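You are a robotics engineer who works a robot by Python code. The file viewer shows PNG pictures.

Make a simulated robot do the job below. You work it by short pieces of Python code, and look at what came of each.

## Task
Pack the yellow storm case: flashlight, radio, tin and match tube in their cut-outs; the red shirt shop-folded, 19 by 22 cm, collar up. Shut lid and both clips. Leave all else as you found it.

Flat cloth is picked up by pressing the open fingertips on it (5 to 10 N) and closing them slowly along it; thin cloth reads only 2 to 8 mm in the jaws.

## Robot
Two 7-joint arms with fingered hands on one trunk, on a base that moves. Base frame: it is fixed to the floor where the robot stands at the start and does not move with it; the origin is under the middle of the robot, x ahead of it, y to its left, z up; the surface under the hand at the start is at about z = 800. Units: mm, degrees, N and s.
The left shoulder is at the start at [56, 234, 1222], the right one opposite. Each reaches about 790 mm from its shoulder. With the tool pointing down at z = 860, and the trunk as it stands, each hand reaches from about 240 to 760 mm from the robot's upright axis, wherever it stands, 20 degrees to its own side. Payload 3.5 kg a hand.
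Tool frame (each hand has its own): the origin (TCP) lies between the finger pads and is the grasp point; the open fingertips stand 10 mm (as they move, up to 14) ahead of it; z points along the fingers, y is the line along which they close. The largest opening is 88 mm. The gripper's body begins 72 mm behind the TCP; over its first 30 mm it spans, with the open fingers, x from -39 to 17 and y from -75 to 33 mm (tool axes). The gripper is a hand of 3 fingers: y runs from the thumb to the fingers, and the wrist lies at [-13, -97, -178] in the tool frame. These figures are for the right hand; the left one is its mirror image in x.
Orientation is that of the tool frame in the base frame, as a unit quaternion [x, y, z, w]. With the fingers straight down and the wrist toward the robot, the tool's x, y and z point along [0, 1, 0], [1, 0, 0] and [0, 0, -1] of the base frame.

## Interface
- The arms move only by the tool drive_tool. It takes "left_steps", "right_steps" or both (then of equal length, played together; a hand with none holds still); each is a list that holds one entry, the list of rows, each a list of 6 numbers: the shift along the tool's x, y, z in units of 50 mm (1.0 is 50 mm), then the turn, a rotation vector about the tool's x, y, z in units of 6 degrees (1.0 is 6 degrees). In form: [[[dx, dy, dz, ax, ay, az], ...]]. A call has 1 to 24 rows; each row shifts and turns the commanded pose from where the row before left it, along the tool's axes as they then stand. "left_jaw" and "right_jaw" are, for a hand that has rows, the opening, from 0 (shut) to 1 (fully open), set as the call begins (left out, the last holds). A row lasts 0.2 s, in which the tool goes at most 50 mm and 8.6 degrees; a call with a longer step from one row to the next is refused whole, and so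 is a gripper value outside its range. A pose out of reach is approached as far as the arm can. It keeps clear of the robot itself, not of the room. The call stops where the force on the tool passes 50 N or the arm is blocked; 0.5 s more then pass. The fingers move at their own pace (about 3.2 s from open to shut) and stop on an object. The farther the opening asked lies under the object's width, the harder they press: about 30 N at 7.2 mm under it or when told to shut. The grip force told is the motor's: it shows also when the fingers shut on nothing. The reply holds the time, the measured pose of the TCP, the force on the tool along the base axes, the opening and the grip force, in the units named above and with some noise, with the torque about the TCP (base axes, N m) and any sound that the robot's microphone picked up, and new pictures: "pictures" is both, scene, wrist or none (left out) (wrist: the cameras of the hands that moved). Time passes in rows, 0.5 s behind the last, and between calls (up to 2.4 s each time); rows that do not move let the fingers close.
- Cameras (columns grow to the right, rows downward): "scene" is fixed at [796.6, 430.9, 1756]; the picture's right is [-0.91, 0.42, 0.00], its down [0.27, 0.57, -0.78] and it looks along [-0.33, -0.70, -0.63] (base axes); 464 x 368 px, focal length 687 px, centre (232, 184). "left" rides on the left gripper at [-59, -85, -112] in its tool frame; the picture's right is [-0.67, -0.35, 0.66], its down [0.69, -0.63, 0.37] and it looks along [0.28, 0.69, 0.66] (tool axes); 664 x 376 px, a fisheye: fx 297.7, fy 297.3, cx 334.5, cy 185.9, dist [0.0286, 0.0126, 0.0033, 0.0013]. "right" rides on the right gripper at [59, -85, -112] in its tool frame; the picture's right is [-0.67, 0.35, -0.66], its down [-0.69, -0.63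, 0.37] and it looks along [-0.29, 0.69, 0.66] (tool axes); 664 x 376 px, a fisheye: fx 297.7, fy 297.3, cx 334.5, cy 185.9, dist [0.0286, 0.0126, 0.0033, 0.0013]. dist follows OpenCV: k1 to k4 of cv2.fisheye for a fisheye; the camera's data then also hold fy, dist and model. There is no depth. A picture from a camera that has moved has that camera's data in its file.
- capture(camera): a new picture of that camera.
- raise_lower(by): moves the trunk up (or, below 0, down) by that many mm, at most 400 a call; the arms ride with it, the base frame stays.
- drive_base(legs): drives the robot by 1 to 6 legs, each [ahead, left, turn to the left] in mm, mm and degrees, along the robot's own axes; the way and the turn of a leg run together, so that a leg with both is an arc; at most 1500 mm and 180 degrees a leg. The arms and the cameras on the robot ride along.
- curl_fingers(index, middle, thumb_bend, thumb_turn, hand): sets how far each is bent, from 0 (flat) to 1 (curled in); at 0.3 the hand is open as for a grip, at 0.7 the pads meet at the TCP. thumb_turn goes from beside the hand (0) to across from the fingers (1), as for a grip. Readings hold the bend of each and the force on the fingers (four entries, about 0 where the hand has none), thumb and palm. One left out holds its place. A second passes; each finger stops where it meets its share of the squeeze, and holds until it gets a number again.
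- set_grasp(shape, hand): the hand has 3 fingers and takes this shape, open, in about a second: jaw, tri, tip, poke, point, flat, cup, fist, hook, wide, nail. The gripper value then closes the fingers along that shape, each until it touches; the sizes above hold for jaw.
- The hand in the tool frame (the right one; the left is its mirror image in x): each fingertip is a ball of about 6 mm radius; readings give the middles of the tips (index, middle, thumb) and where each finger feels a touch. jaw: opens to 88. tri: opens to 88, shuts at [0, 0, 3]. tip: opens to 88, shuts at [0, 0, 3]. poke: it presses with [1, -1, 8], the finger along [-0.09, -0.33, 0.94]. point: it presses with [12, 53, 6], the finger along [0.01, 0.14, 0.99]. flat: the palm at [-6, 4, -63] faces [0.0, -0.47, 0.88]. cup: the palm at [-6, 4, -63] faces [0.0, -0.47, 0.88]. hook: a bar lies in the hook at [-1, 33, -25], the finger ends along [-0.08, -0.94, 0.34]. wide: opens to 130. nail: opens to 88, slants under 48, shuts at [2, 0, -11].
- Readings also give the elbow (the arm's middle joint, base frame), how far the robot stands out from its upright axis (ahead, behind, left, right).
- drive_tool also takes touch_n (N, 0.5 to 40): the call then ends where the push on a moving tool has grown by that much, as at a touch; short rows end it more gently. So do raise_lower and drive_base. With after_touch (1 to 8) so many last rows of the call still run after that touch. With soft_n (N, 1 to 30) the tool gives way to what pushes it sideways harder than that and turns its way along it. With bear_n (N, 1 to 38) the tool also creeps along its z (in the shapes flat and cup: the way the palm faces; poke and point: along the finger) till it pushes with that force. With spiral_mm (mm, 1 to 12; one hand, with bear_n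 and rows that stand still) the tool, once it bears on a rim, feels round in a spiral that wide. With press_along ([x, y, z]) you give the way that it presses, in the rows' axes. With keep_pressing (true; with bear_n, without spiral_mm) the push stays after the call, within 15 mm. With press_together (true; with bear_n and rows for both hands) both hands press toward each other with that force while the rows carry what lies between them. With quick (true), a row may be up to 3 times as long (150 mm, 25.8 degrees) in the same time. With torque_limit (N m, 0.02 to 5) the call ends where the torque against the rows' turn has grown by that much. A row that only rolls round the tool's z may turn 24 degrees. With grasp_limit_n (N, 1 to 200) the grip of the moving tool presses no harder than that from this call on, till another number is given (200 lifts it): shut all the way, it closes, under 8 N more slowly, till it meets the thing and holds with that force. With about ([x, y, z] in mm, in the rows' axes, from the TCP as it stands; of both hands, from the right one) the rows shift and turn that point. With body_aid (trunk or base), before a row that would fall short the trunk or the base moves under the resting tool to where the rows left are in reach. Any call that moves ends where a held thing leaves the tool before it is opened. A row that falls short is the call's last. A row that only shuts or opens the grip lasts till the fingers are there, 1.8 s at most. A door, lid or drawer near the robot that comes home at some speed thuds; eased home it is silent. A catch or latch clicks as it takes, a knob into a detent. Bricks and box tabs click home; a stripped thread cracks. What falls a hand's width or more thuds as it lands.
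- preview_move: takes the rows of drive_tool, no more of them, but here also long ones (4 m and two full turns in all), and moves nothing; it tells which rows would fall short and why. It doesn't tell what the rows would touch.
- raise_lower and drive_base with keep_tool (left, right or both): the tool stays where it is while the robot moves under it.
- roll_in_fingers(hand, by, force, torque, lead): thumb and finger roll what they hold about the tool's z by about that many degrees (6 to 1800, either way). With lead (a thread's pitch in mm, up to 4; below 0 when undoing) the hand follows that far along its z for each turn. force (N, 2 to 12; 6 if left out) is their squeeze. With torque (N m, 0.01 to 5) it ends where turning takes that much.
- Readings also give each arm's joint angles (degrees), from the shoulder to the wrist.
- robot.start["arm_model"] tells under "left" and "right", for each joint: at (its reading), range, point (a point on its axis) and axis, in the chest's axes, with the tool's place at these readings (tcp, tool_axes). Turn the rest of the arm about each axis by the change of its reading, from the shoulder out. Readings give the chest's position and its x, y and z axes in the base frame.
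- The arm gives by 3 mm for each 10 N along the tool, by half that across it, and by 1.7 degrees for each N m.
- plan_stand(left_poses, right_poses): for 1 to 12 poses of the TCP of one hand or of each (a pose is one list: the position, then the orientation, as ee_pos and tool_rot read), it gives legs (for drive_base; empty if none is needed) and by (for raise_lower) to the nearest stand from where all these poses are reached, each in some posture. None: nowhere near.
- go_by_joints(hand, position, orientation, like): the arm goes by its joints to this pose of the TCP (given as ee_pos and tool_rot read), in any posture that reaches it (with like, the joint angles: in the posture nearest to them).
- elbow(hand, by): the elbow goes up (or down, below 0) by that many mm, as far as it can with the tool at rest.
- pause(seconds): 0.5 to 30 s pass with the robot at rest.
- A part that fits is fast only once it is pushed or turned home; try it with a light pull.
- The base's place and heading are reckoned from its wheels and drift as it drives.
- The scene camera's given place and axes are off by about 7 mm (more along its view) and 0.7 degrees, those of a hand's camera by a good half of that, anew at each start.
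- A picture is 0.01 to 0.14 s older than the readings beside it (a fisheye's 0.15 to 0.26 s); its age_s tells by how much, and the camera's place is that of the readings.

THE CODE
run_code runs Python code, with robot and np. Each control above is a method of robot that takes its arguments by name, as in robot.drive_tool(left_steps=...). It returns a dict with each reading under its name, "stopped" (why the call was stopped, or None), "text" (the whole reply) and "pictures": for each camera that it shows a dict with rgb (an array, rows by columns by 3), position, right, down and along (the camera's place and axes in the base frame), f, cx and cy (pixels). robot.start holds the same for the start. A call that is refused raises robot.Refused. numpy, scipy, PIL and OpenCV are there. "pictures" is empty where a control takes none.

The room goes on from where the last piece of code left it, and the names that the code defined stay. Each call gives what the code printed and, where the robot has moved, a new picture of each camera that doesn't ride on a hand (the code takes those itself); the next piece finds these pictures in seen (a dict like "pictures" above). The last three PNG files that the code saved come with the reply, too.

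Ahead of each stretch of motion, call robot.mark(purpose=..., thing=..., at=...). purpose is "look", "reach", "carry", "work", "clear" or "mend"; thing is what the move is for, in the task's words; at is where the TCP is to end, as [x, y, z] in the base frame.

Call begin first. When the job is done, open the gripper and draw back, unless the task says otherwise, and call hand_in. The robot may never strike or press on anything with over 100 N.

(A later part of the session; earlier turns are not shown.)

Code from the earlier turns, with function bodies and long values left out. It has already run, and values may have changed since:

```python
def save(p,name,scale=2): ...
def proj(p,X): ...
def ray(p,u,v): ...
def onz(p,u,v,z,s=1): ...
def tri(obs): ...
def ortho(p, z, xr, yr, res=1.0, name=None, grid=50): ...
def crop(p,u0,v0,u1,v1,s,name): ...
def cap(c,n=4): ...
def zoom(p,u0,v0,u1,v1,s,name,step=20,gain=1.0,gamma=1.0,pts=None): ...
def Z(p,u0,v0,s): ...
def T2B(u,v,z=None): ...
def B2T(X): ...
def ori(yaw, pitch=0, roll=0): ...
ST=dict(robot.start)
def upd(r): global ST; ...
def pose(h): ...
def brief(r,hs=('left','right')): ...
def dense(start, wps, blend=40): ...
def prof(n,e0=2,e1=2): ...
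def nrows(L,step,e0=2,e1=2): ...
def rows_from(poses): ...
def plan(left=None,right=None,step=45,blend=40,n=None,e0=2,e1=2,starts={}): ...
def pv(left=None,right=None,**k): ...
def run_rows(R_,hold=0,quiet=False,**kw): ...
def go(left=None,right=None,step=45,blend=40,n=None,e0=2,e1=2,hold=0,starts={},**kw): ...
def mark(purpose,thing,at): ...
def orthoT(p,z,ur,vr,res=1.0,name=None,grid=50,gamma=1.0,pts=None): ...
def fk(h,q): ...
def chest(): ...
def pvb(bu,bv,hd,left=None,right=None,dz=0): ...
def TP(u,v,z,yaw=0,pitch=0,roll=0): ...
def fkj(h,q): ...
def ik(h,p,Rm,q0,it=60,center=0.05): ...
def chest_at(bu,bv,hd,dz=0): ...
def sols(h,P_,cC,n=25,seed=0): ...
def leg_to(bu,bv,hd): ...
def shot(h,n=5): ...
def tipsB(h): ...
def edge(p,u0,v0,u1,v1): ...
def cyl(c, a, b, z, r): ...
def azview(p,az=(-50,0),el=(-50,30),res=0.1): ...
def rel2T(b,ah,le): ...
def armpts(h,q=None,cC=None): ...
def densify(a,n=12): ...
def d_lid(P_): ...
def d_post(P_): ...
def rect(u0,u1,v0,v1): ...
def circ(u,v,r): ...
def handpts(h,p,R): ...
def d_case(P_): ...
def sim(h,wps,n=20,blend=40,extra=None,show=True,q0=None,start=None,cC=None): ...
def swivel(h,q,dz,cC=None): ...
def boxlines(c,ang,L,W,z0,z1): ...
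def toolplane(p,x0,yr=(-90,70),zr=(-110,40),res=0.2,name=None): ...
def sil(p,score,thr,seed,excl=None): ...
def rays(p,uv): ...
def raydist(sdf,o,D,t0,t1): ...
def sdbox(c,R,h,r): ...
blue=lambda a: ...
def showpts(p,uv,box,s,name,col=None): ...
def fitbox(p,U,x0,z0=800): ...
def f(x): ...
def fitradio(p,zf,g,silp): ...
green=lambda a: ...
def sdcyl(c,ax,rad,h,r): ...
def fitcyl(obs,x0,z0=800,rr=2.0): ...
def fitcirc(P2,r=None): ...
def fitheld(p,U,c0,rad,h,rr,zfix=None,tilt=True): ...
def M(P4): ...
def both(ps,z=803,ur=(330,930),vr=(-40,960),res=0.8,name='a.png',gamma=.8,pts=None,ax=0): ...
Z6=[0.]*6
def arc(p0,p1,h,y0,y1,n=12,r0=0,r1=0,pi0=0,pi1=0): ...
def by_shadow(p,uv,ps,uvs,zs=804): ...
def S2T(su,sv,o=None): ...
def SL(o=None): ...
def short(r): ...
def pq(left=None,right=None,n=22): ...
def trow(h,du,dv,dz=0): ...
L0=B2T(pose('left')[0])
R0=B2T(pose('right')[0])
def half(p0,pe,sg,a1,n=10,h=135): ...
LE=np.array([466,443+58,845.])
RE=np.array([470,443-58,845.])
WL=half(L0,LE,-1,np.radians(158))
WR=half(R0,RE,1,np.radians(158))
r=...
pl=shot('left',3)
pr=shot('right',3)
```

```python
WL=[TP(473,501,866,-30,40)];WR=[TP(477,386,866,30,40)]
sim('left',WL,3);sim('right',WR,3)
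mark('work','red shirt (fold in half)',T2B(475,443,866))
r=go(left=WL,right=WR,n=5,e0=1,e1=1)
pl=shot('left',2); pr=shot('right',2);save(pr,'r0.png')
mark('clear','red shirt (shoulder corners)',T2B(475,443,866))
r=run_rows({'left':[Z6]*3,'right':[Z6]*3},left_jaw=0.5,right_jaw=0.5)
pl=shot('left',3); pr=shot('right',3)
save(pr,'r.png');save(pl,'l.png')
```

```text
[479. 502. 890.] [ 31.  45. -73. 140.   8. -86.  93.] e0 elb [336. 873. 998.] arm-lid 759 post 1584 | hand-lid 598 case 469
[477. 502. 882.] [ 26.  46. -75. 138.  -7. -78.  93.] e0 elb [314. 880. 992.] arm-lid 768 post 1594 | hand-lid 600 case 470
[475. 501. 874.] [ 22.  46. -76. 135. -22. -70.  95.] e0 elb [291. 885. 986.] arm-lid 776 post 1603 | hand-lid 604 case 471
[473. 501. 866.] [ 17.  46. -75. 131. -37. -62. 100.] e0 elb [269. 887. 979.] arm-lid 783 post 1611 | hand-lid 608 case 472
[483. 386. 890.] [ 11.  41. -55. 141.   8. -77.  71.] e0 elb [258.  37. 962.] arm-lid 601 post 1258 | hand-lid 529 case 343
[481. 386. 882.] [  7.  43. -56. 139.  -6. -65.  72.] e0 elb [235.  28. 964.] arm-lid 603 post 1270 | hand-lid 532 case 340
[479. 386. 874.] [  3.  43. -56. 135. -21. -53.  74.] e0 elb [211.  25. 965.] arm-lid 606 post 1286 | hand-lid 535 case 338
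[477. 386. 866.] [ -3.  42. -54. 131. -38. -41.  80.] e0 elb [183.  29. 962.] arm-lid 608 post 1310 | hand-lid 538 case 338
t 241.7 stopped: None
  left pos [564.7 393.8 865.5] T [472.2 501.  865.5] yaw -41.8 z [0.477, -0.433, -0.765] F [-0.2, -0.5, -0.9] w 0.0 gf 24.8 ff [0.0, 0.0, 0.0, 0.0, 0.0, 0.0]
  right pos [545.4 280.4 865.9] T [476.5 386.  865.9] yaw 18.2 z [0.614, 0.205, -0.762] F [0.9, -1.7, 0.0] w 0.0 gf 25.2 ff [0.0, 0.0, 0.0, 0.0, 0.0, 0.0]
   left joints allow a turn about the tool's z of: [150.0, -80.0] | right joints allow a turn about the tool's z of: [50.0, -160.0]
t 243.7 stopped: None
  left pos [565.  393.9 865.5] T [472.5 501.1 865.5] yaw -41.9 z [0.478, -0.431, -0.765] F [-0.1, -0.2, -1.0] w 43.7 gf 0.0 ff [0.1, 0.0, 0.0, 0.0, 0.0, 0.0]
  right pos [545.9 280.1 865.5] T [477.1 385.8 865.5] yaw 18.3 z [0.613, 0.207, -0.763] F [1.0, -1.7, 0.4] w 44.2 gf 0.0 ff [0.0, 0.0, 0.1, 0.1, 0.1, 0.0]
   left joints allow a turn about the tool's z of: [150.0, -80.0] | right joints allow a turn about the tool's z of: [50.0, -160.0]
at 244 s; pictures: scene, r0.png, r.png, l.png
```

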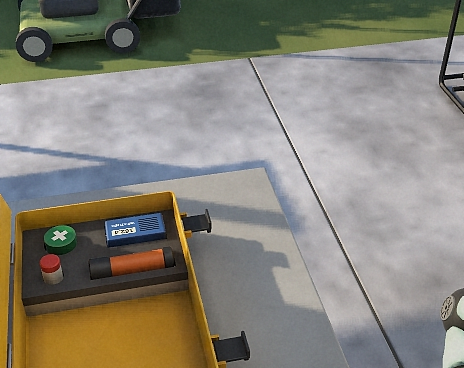

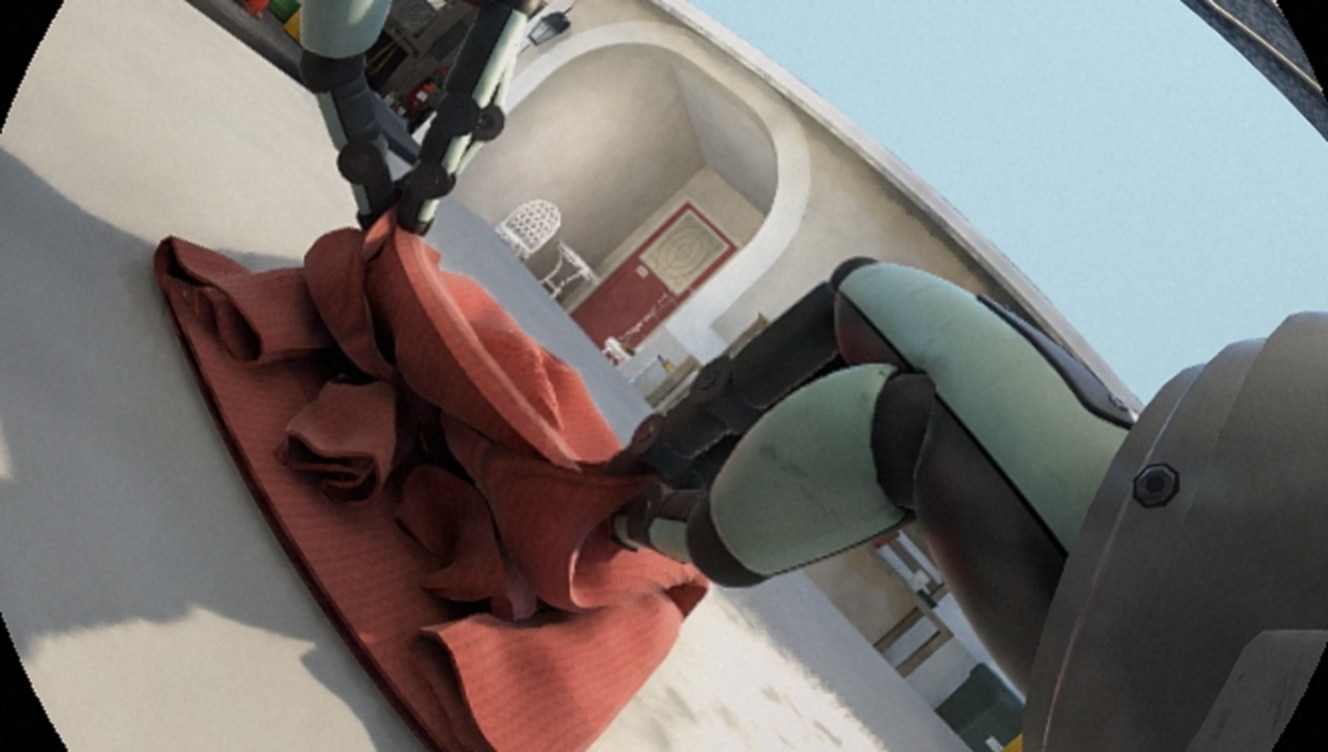

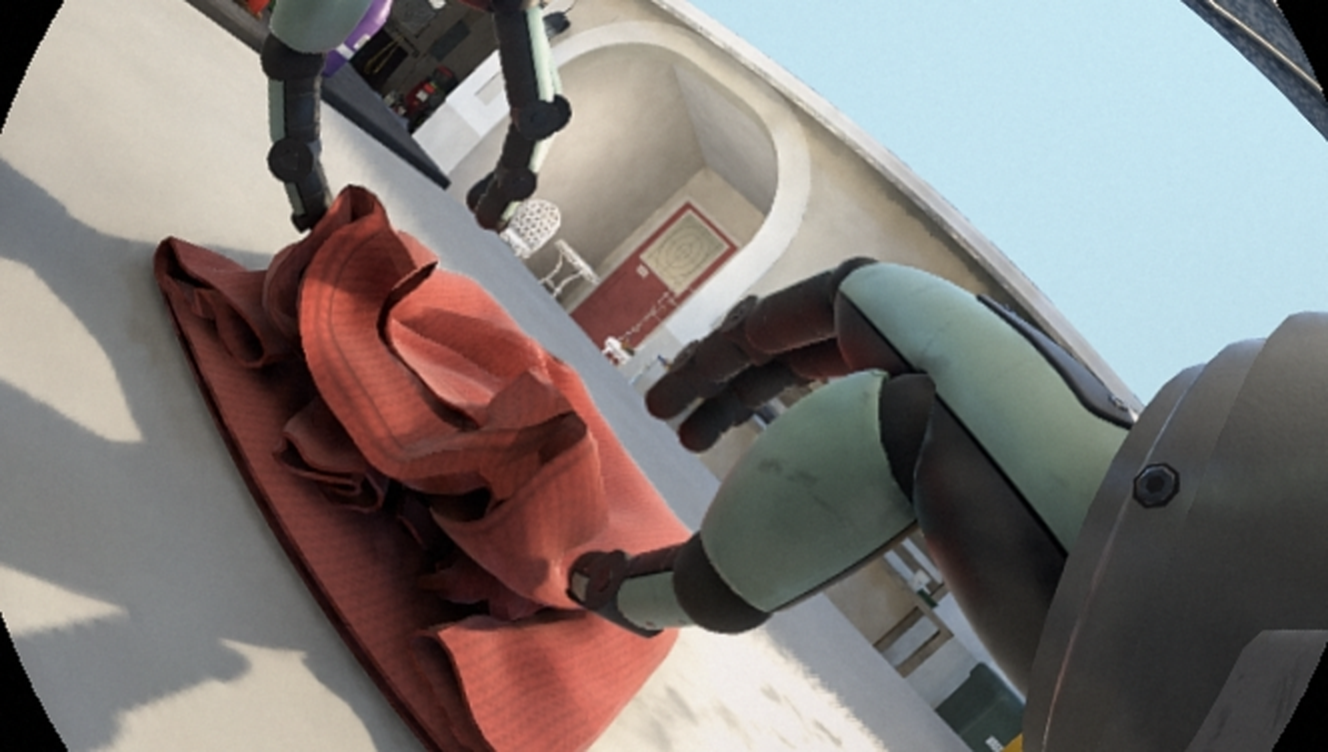

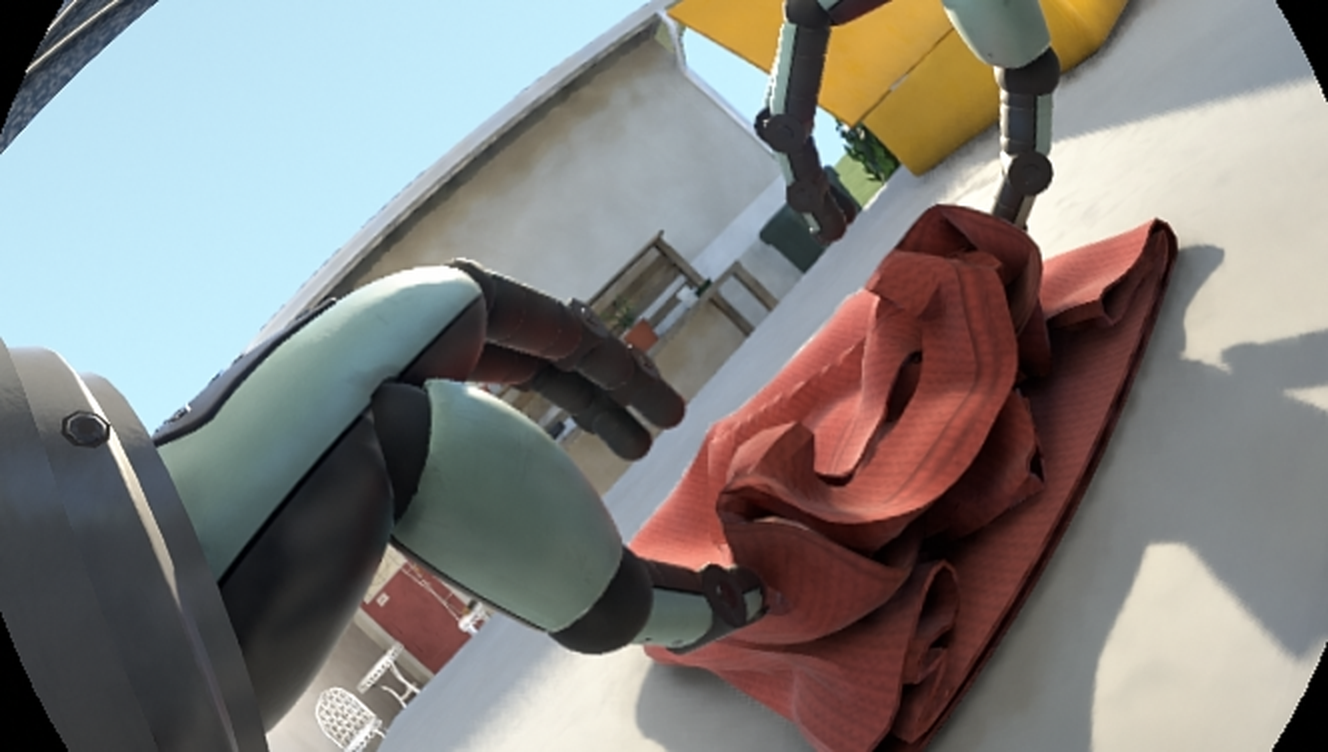

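```python
zoom(pl,330,90,560,330,5,'a.png',gamma=.7);zoom(pr,110,80,340,320,5,'b.png',gamma=.7)
for nm,a,b in [('left shoulder corner top',(724,495),(358,186)),('left collar tip',(808,428),(436,264)),('right collar tip',(866,288),(530,372)),('right corner top',(940,206),(583,420)),('hump',(708,432),(548,352))]:
    X,e=tri([(pl,*a,2),(pr,*b,2)]);print(nm,B2T(X).round(0),e)
for h in('left','right'):
    p,R=pose(h);print(h,[B2T(p+R.apply(t)).round(0) for t in ST[h+'_fingertips']])
```

```text
left shoulder corner top [450. 500. 860.] [0.6, 0.6]
left collar tip [464. 470. 856.] [4.5, 4.5]
right collar tip [467. 426. 862.] [0.2, 0.2]
right corner top [448. 402. 866.] [2.0, 2.0]
hump [564. 468. 851.] [1.3, 1.3]
left [array([490., 485., 881.]), array([498., 497., 881.]), array([455., 511., 845.])]
right [array([495., 402., 882.]), array([503., 390., 881.]), array([459., 375., 845.])]
at 244 s; pictures: a.png, b.png
```

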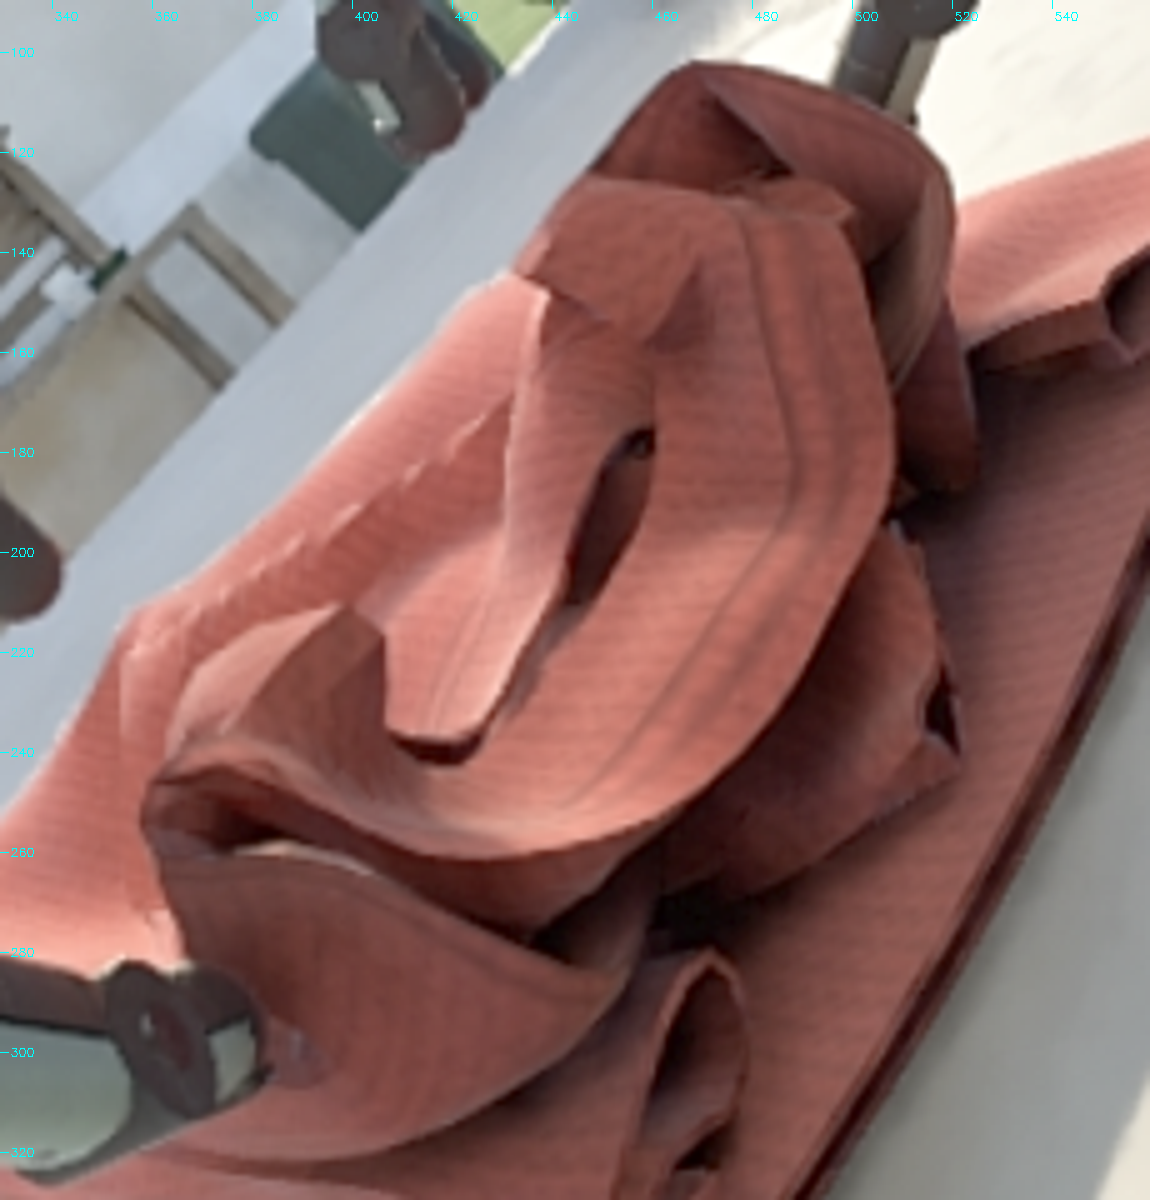

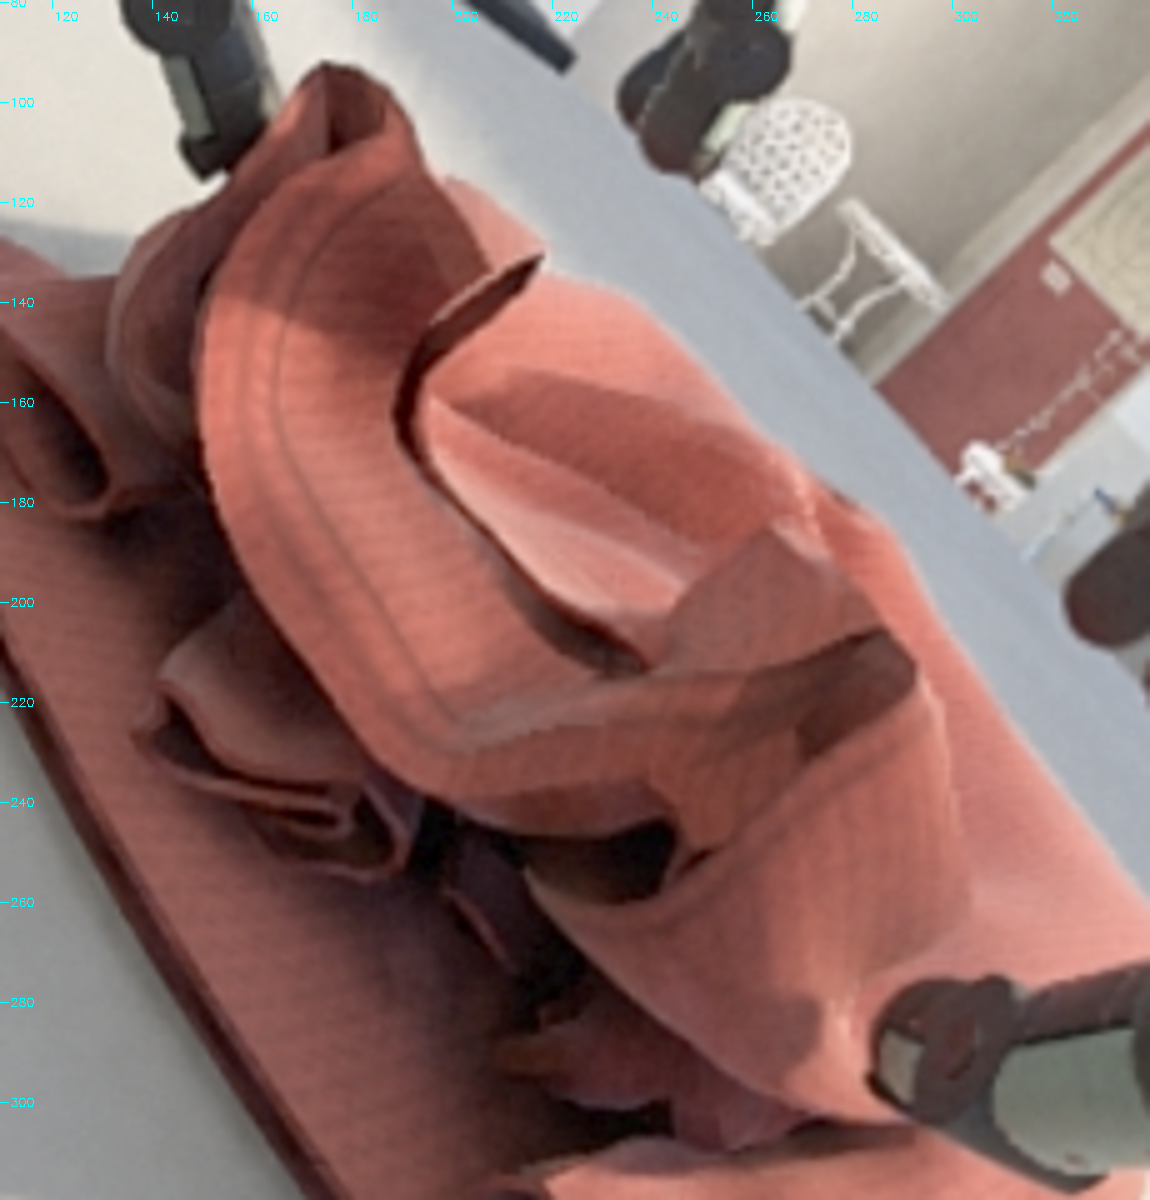

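```python
mark('clear','red shirt (shoulder corners)',T2B(465,443,895))
WL=[TP(470,512,876,-33,28),TP(466,514,896,-38,0)];WR=[TP(474,374,876,33,28),TP(469,372,896,38,0)]
r=pv(left=WL,right=WR)
if 'every row' in r['text']:
    r=go(left=WL,right=WR,n=7,blend=8,e0=1,e1=1,hold=1)
pl=shot('left',3); pr=shot('right',3)
save(pr,'r.png');save(pl,'l.png')
both([pl,pr],835,(360,680),(290,600),0.5,'c.png',ax=1)
```

```text
every row is in reach
left fingertips at the last pose, as now bent (base frame): [[576.0, 383.0, 893.0], [586.0, 393.0, 893.0], [542.0, 430.0, 893.0]]
right fingertips at the last pose, as now bent (base frame): [[558.0, 285.0, 893.0], [564.0, 273.0, 894.0], [509.0, 256.0, 895.0]]
t 246.0 stopped: None
  left pos [561.5 407.4 896.3] T [466.3 513.6 896.3] yaw -49.8 z [-0.003, 0.001, -1.0] F [-0.5, 1.1, -0.4] w 43.7 gf 0.0 ff [0.0, 0.0, 0.1, 0.1, 0.0, 0.0]
  right pos [534.7 268.4 896.7] T [468.5 372.1 896.7] yaw 26.2 z [0.004, -0.005, -1.0] F [-0.8, -0.7, 1.0] w 44.0 gf 0.0 ff [0.0, 0.0, 0.1, 0.0, 0.1, 0.0]
   left joints allow a turn about the tool's z of: [300.0, -40.0] | right joints allow a turn about the tool's z of: [70.0, -300.0]
at 246 s; pictures: scene, r.png, l.png, c.png
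```

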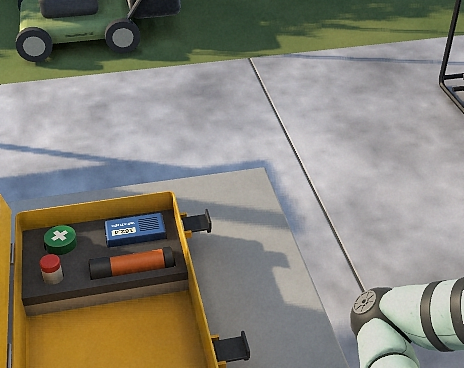

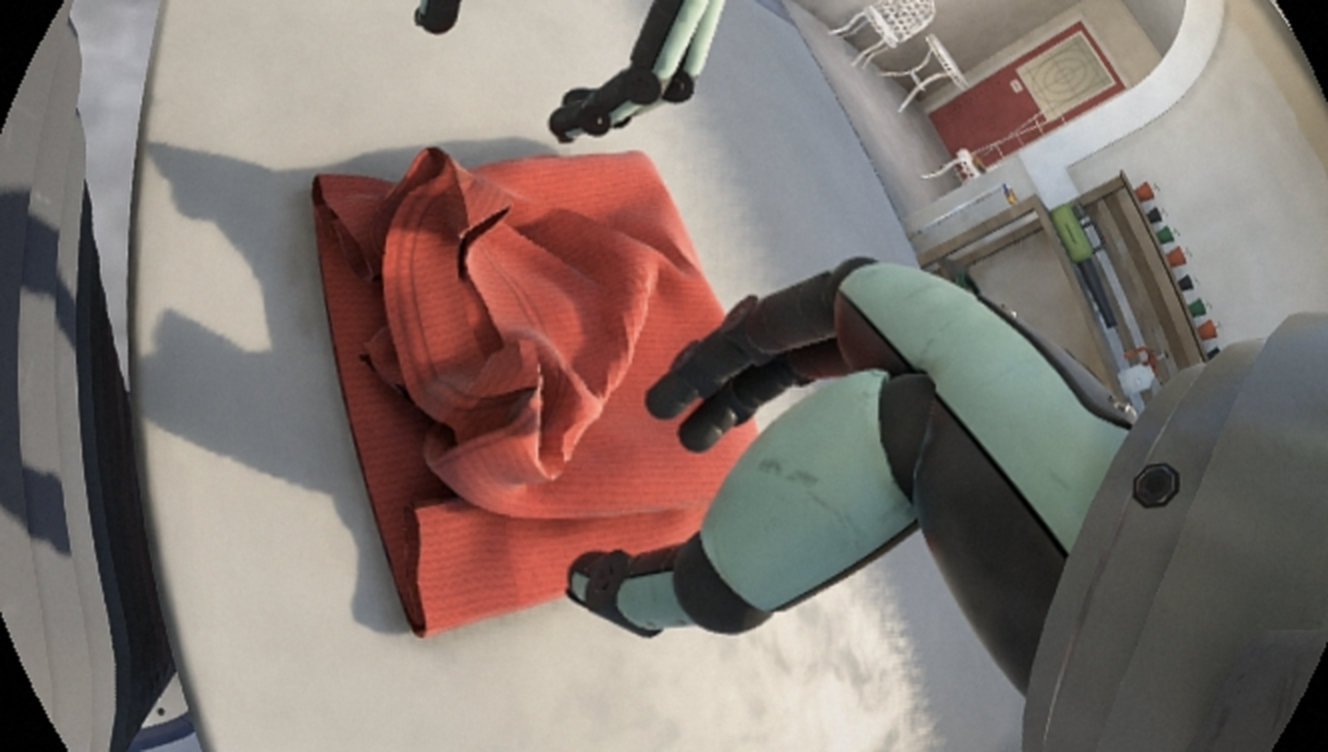

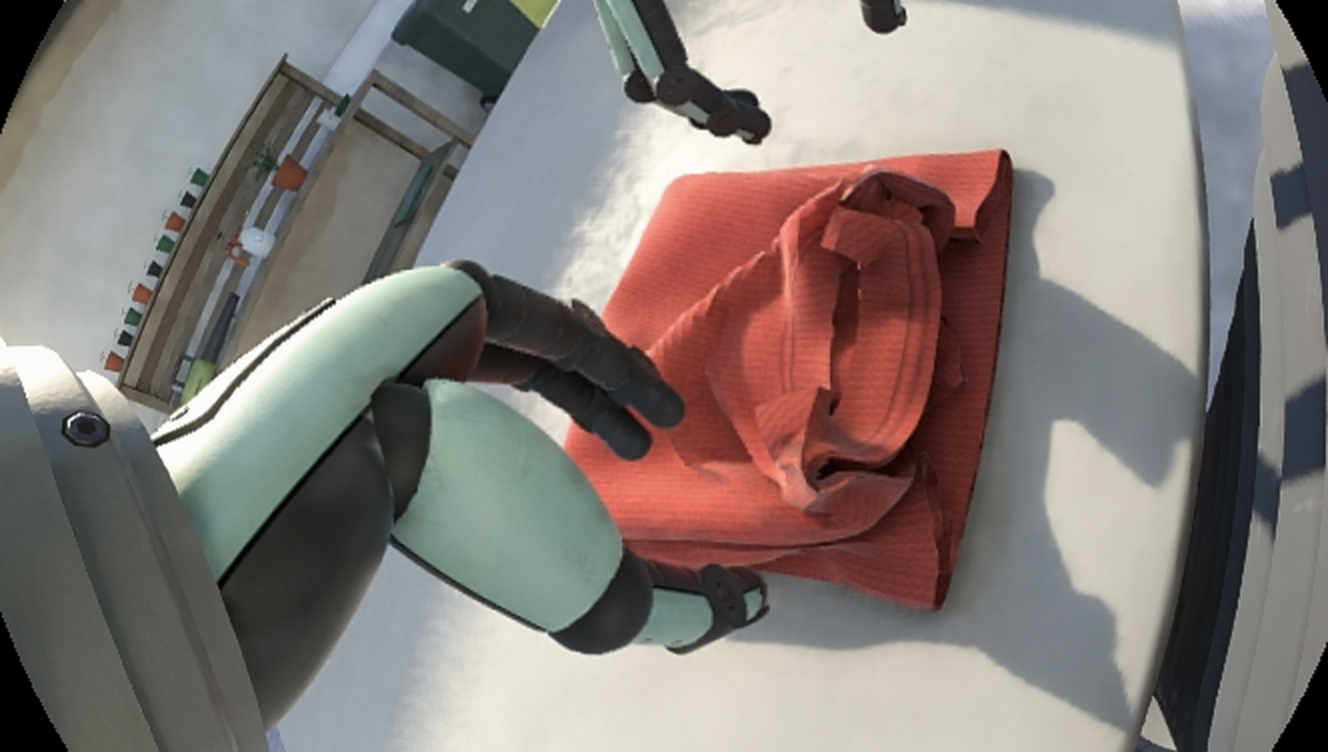

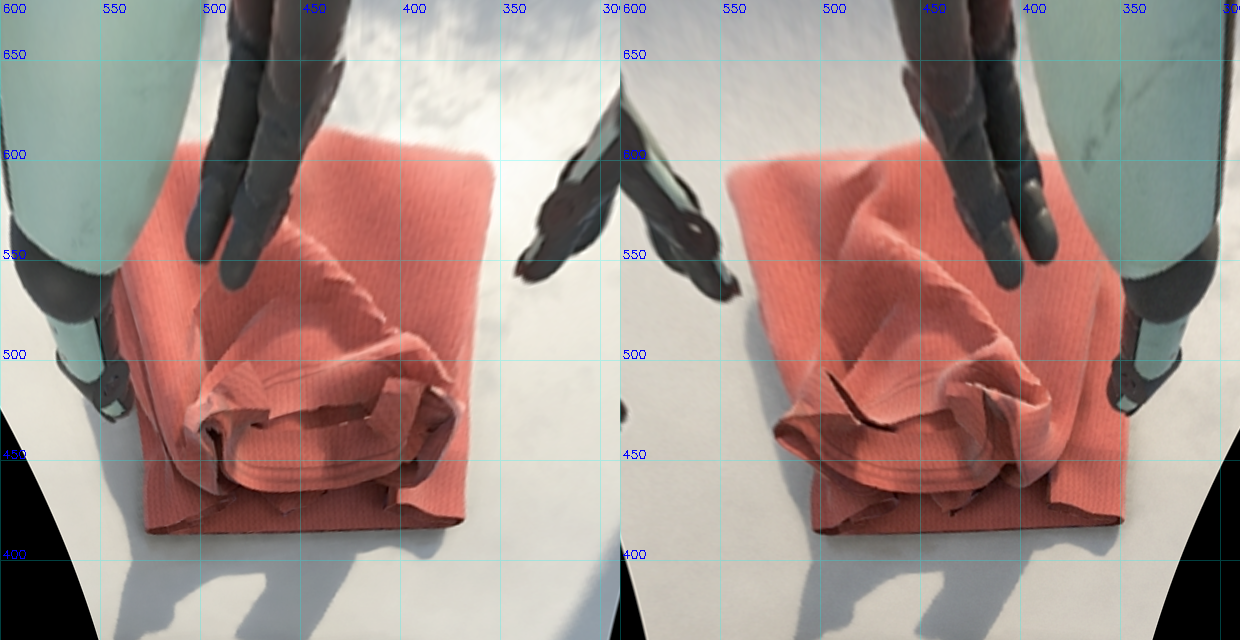

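```python
mark('reach','red shirt (collar)',T2B(490,447,880))
r=upd(robot.drive_base(legs=[[-70,-5,0]],keep_tool='both'));brief(r)
print(B2T([*ST['robot x, y, heading'][:2],0]),ST['robot x, y, heading'])
pl=shot('left',3); pr=shot('right',3)
zoom(pl,300,50,540,320,4,'a.png',gamma=.7);zoom(pr,130,50,370,330,4,'b.png',gamma=.7)
both([pl,pr],835,(360,680),(290,600),0.5,'c.png',ax=1)
```

```text
t 248.2 stopped: None
  left pos [561.9 408.2 895.6] T [466.6 514.5 895.6] yaw -49.8 z [-0.004, -0.001, -1.0] F [-1.0, -0.4, 0.0] w 43.7 gf 0.1 ff [0.0, 0.0, 0.0, 0.0, 0.0, 0.1]
  right pos [535.5 268.7 895.6] T [469.2 372.5 895.6] yaw 26.2 z [-0.0, -0.004, -1.0] F [-0.5, 0.5, 0.8] w 44.0 gf 0.0 ff [0.0, 0.0, 0.0, 0.1, 0.0, 0.1]
[ 92.  443.7   0. ] [180.8, 415.5, -11.3]
at 248 s; pictures: scene, a.png, b.png, c.png
```

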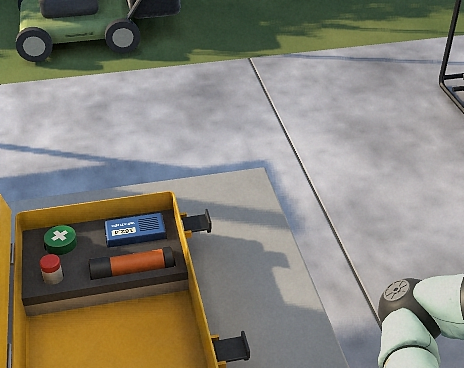

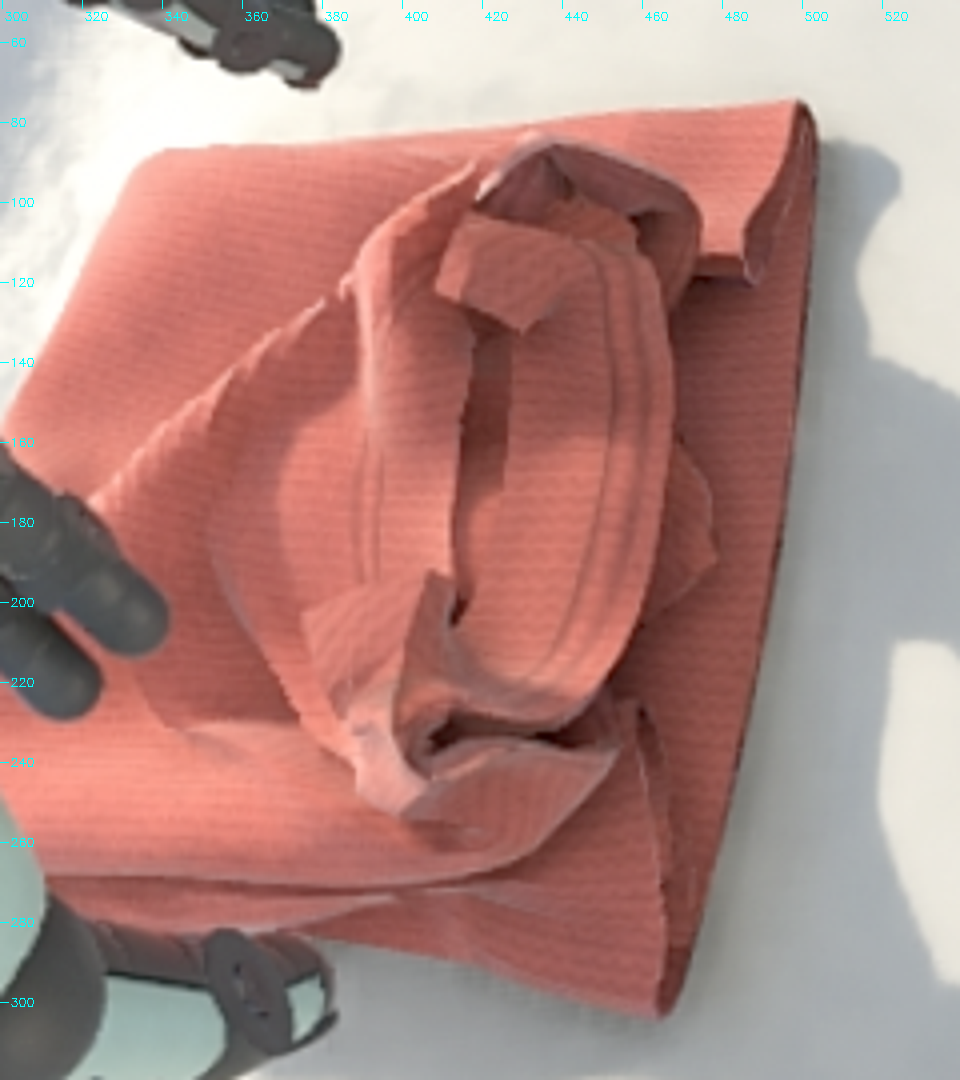

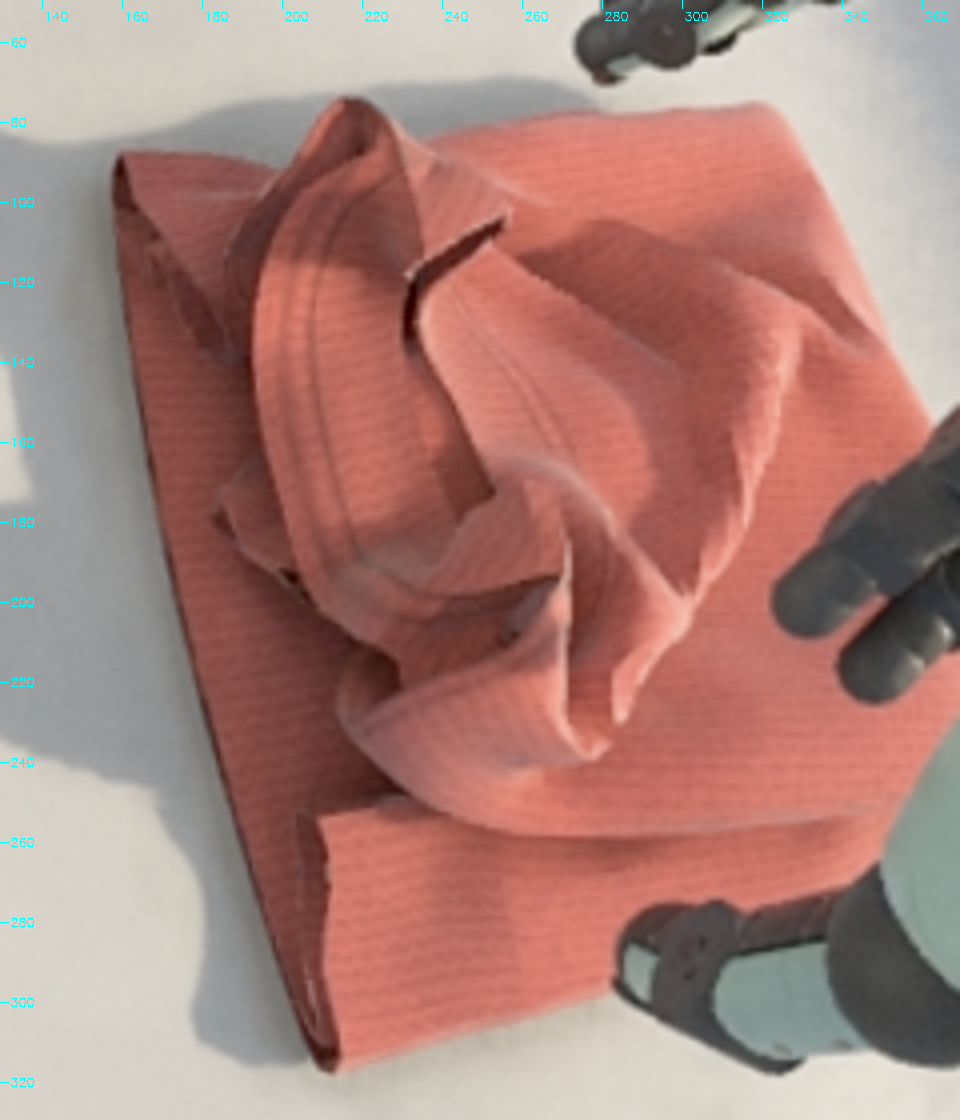

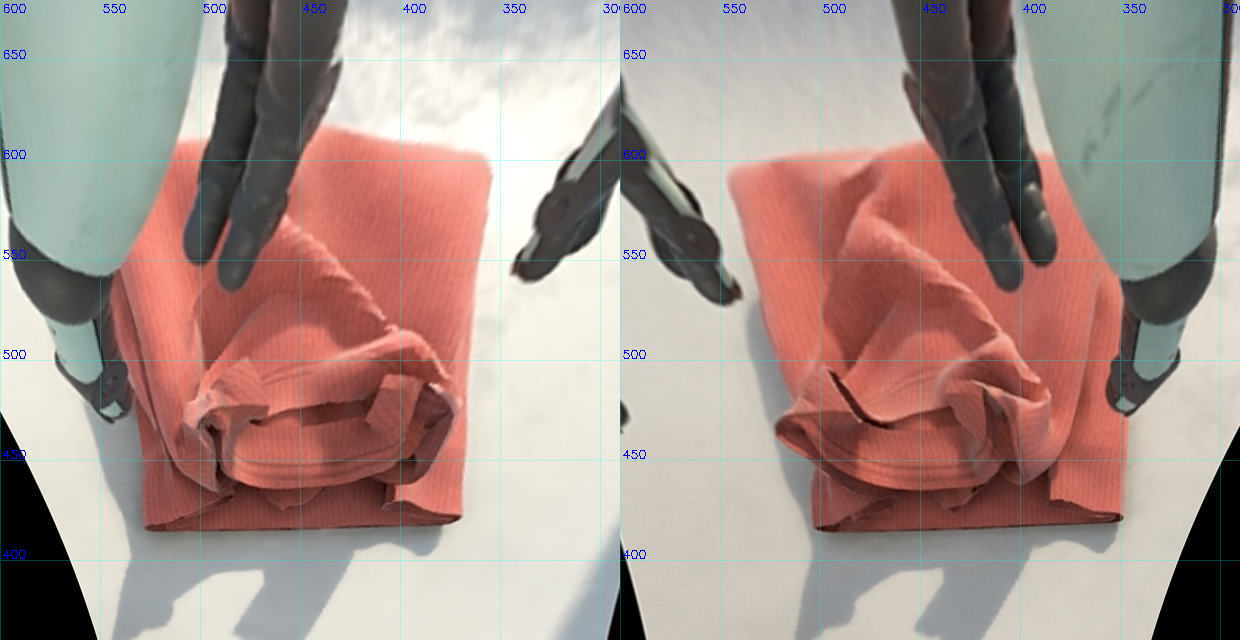

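```python
ZL=Z(pl,300,50,4);ZR=Z(pr,130,50,4)
for nm,a,b in [('L corner top',(405,765),(345,98)),('L front tip',(302,612),(512,212)),('L back tip',(435,570),(408,272)),('R front tip',(436,285),(555,478)),('R back tip',(524,330),(497,488)),('R corner top',(480,195),(570,575)),('R corner outer',(530,135),(605,748)),('ridge end',(358,265),(690,600)),('front neck mid',(464,430),(465,420)),('wrinkle',(92,497),(795,330)),('hem R',(803,102),(333,1070)),('hem L',(665,1018),(120,155)),('fold R',(150,158),(930,700)),('L flap front',(615,750),(228,255)),('R flap front',(700,215),(340,700))]:
    X,e=tri([ZL(*a),ZR(*b)]);print(nm,B2T(X).round(0),e)
```

```text
L corner top [453. 503. 858.] [2.6, 2.6]
L front tip [483. 482. 856.] [1.5, 1.5]
L back tip [463. 471. 851.] [2.2, 2.2]
R front tip [470. 426. 864.] [0.4, 0.4]
R back tip [462. 428. 854.] [3.0, 3.0]
R corner top [466. 409. 866.] [0.4, 0.4]
R corner outer [470. 384. 852.] [2.4, 2.4]
ridge end [504. 408. 847.] [0.0, 0.0]
front neck mid [468. 444. 847.] [1.1, 1.1]
wrinkle [551. 463. 852.] [0.3, 0.3]
hem R [430. 346. 808.] [0.1, 0.1]
hem L [426. 529. 801.] [0.1, 0.1]
fold R [559. 379. 855.] [6.6, 6.6]
L flap front [439. 489. 825.] [0.3, 0.3]
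R flap front [435. 400. 844.] [0.1, 0.1]
at 248 s; pictures: none, as the robot has not moved
```

```python
def lean(u,v,z,yaw,side=0,fwd=0):
    # side>0: fingers lean toward +v ; fwd>0: fingers lean toward +u
    p,R=TP(u,v,z,yaw)
    eu=T2B(1,0,0)-T2B(0,0,0);ev=T2B(0,1,0)-T2B(0,0,0)
    from scipy.spatial.transform import Rotation as Ro
    return p,Ro.from_rotvec(np.radians(side)*eu-np.radians(fwd)*ev)*R
print(B2T(lean(0,0,0,0,10,0)[1].apply([0,0,100])),B2T(lean(0,0,0,0,0,10)[1].apply([0,0,100])))
A_L=[lean(500,497,885,-36,-8),lean(508,493,853,-35,-10)]
A_R=[lean(500,396,885,36,8),lean(508,401,853,35,10)]
S_L=[lean(472,496,848,-35,-10),lean(440,504,839,-35,-8),lean(402,514,824,-35,-6)]
S_R=[lean(478,399,849,35,10),lean(443,389,840,35,8),lean(402,374,824,35,6)]
r=pv(left=A_L+S_L,right=A_R+S_R,n=24,blend=8)
if 'every row' in r['text']:
    mark('reach','red shirt (collar)',T2B(508,447,853))
    r=go(left=A_L,right=A_R,n=8,blend=15,e0=1,e1=1,left_jaw=0.03,right_jaw=0.03)
    pl=shot('left',2); pr=shot('right',2);save(pr,'r0.png')
    mark('work','red shirt (smooth the collar)',T2B(402,444,824))
    r=go(left=S_L,right=S_R,step=12,blend=10,e0=1,e1=1,hold=1)
pl=shot('left',3); pr=shot('right',3)
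save(pr,'r.png');save(pl,'l.png')
```

```text
[ -0.   17.4 -98.5] [ 17.4   0.  -98.5]
every row is in reach
left fingertips at the last pose, as now bent (base frame): [[513.0, 397.0, 823.0], [524.0, 407.0, 822.0], [478.0, 442.0, 819.0]]
right fingertips at the last pose, as now bent (base frame): [[493.0, 300.0, 824.0], [498.0, 287.0, 822.0], [442.0, 273.0, 821.0]]
t 250.3 stopped: None
  left pos [597.3 379.5 853.1] T [507.1 493.6 853.1] yaw -46.2 z [-0.031, -0.169, -0.985] F [-0.4, -0.6, -0.7] w 5.6 gf 12.8 ff [0.0, 0.1, 0.0, 0.0, 0.0, 0.0]
  right pos [577.9 288.7 853.7] T [506.6 400.8 853.7] yaw 22.8 z [0.037, 0.171, -0.985] F [-1.2, -0.7, 0.7] w 3.4 gf 0.0 ff [0.1, 0.0, 0.0, 0.0, 0.0, 0.0]
   left joints allow a turn about the tool's z of: [30.0, -90.0] | right joints allow a turn about the tool's z of: [80.0, -270.0]
t 253.4 stopped: None
  left pos [498.7 420.9 824.6] T [402.1 514.  824.6] yaw -46.8 z [-0.022, -0.107, -0.994] F [1.0, -0.7, -1.1] w 2.5 gf 0.0 ff [0.1, 0.1, 0.0, 0.0, 0.0, 0.0]
  right pos [470.3 284.3 823.7] T [402.2 374.5 823.7] yaw 23.0 z [0.021, 0.104, -0.994] F [-0.4, -0.5, 1.0] w 3.4 gf 0.1 ff [0.0, 0.0, 0.0, 0.0, 0.0, 0.0]
   left joints allow a turn about the tool's z of: [170.0, -90.0] | right joints allow a turn about the tool's z of: [70.0, -340.0]
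at 254 s; pictures: scene, r0.png, r.png, l.png
```

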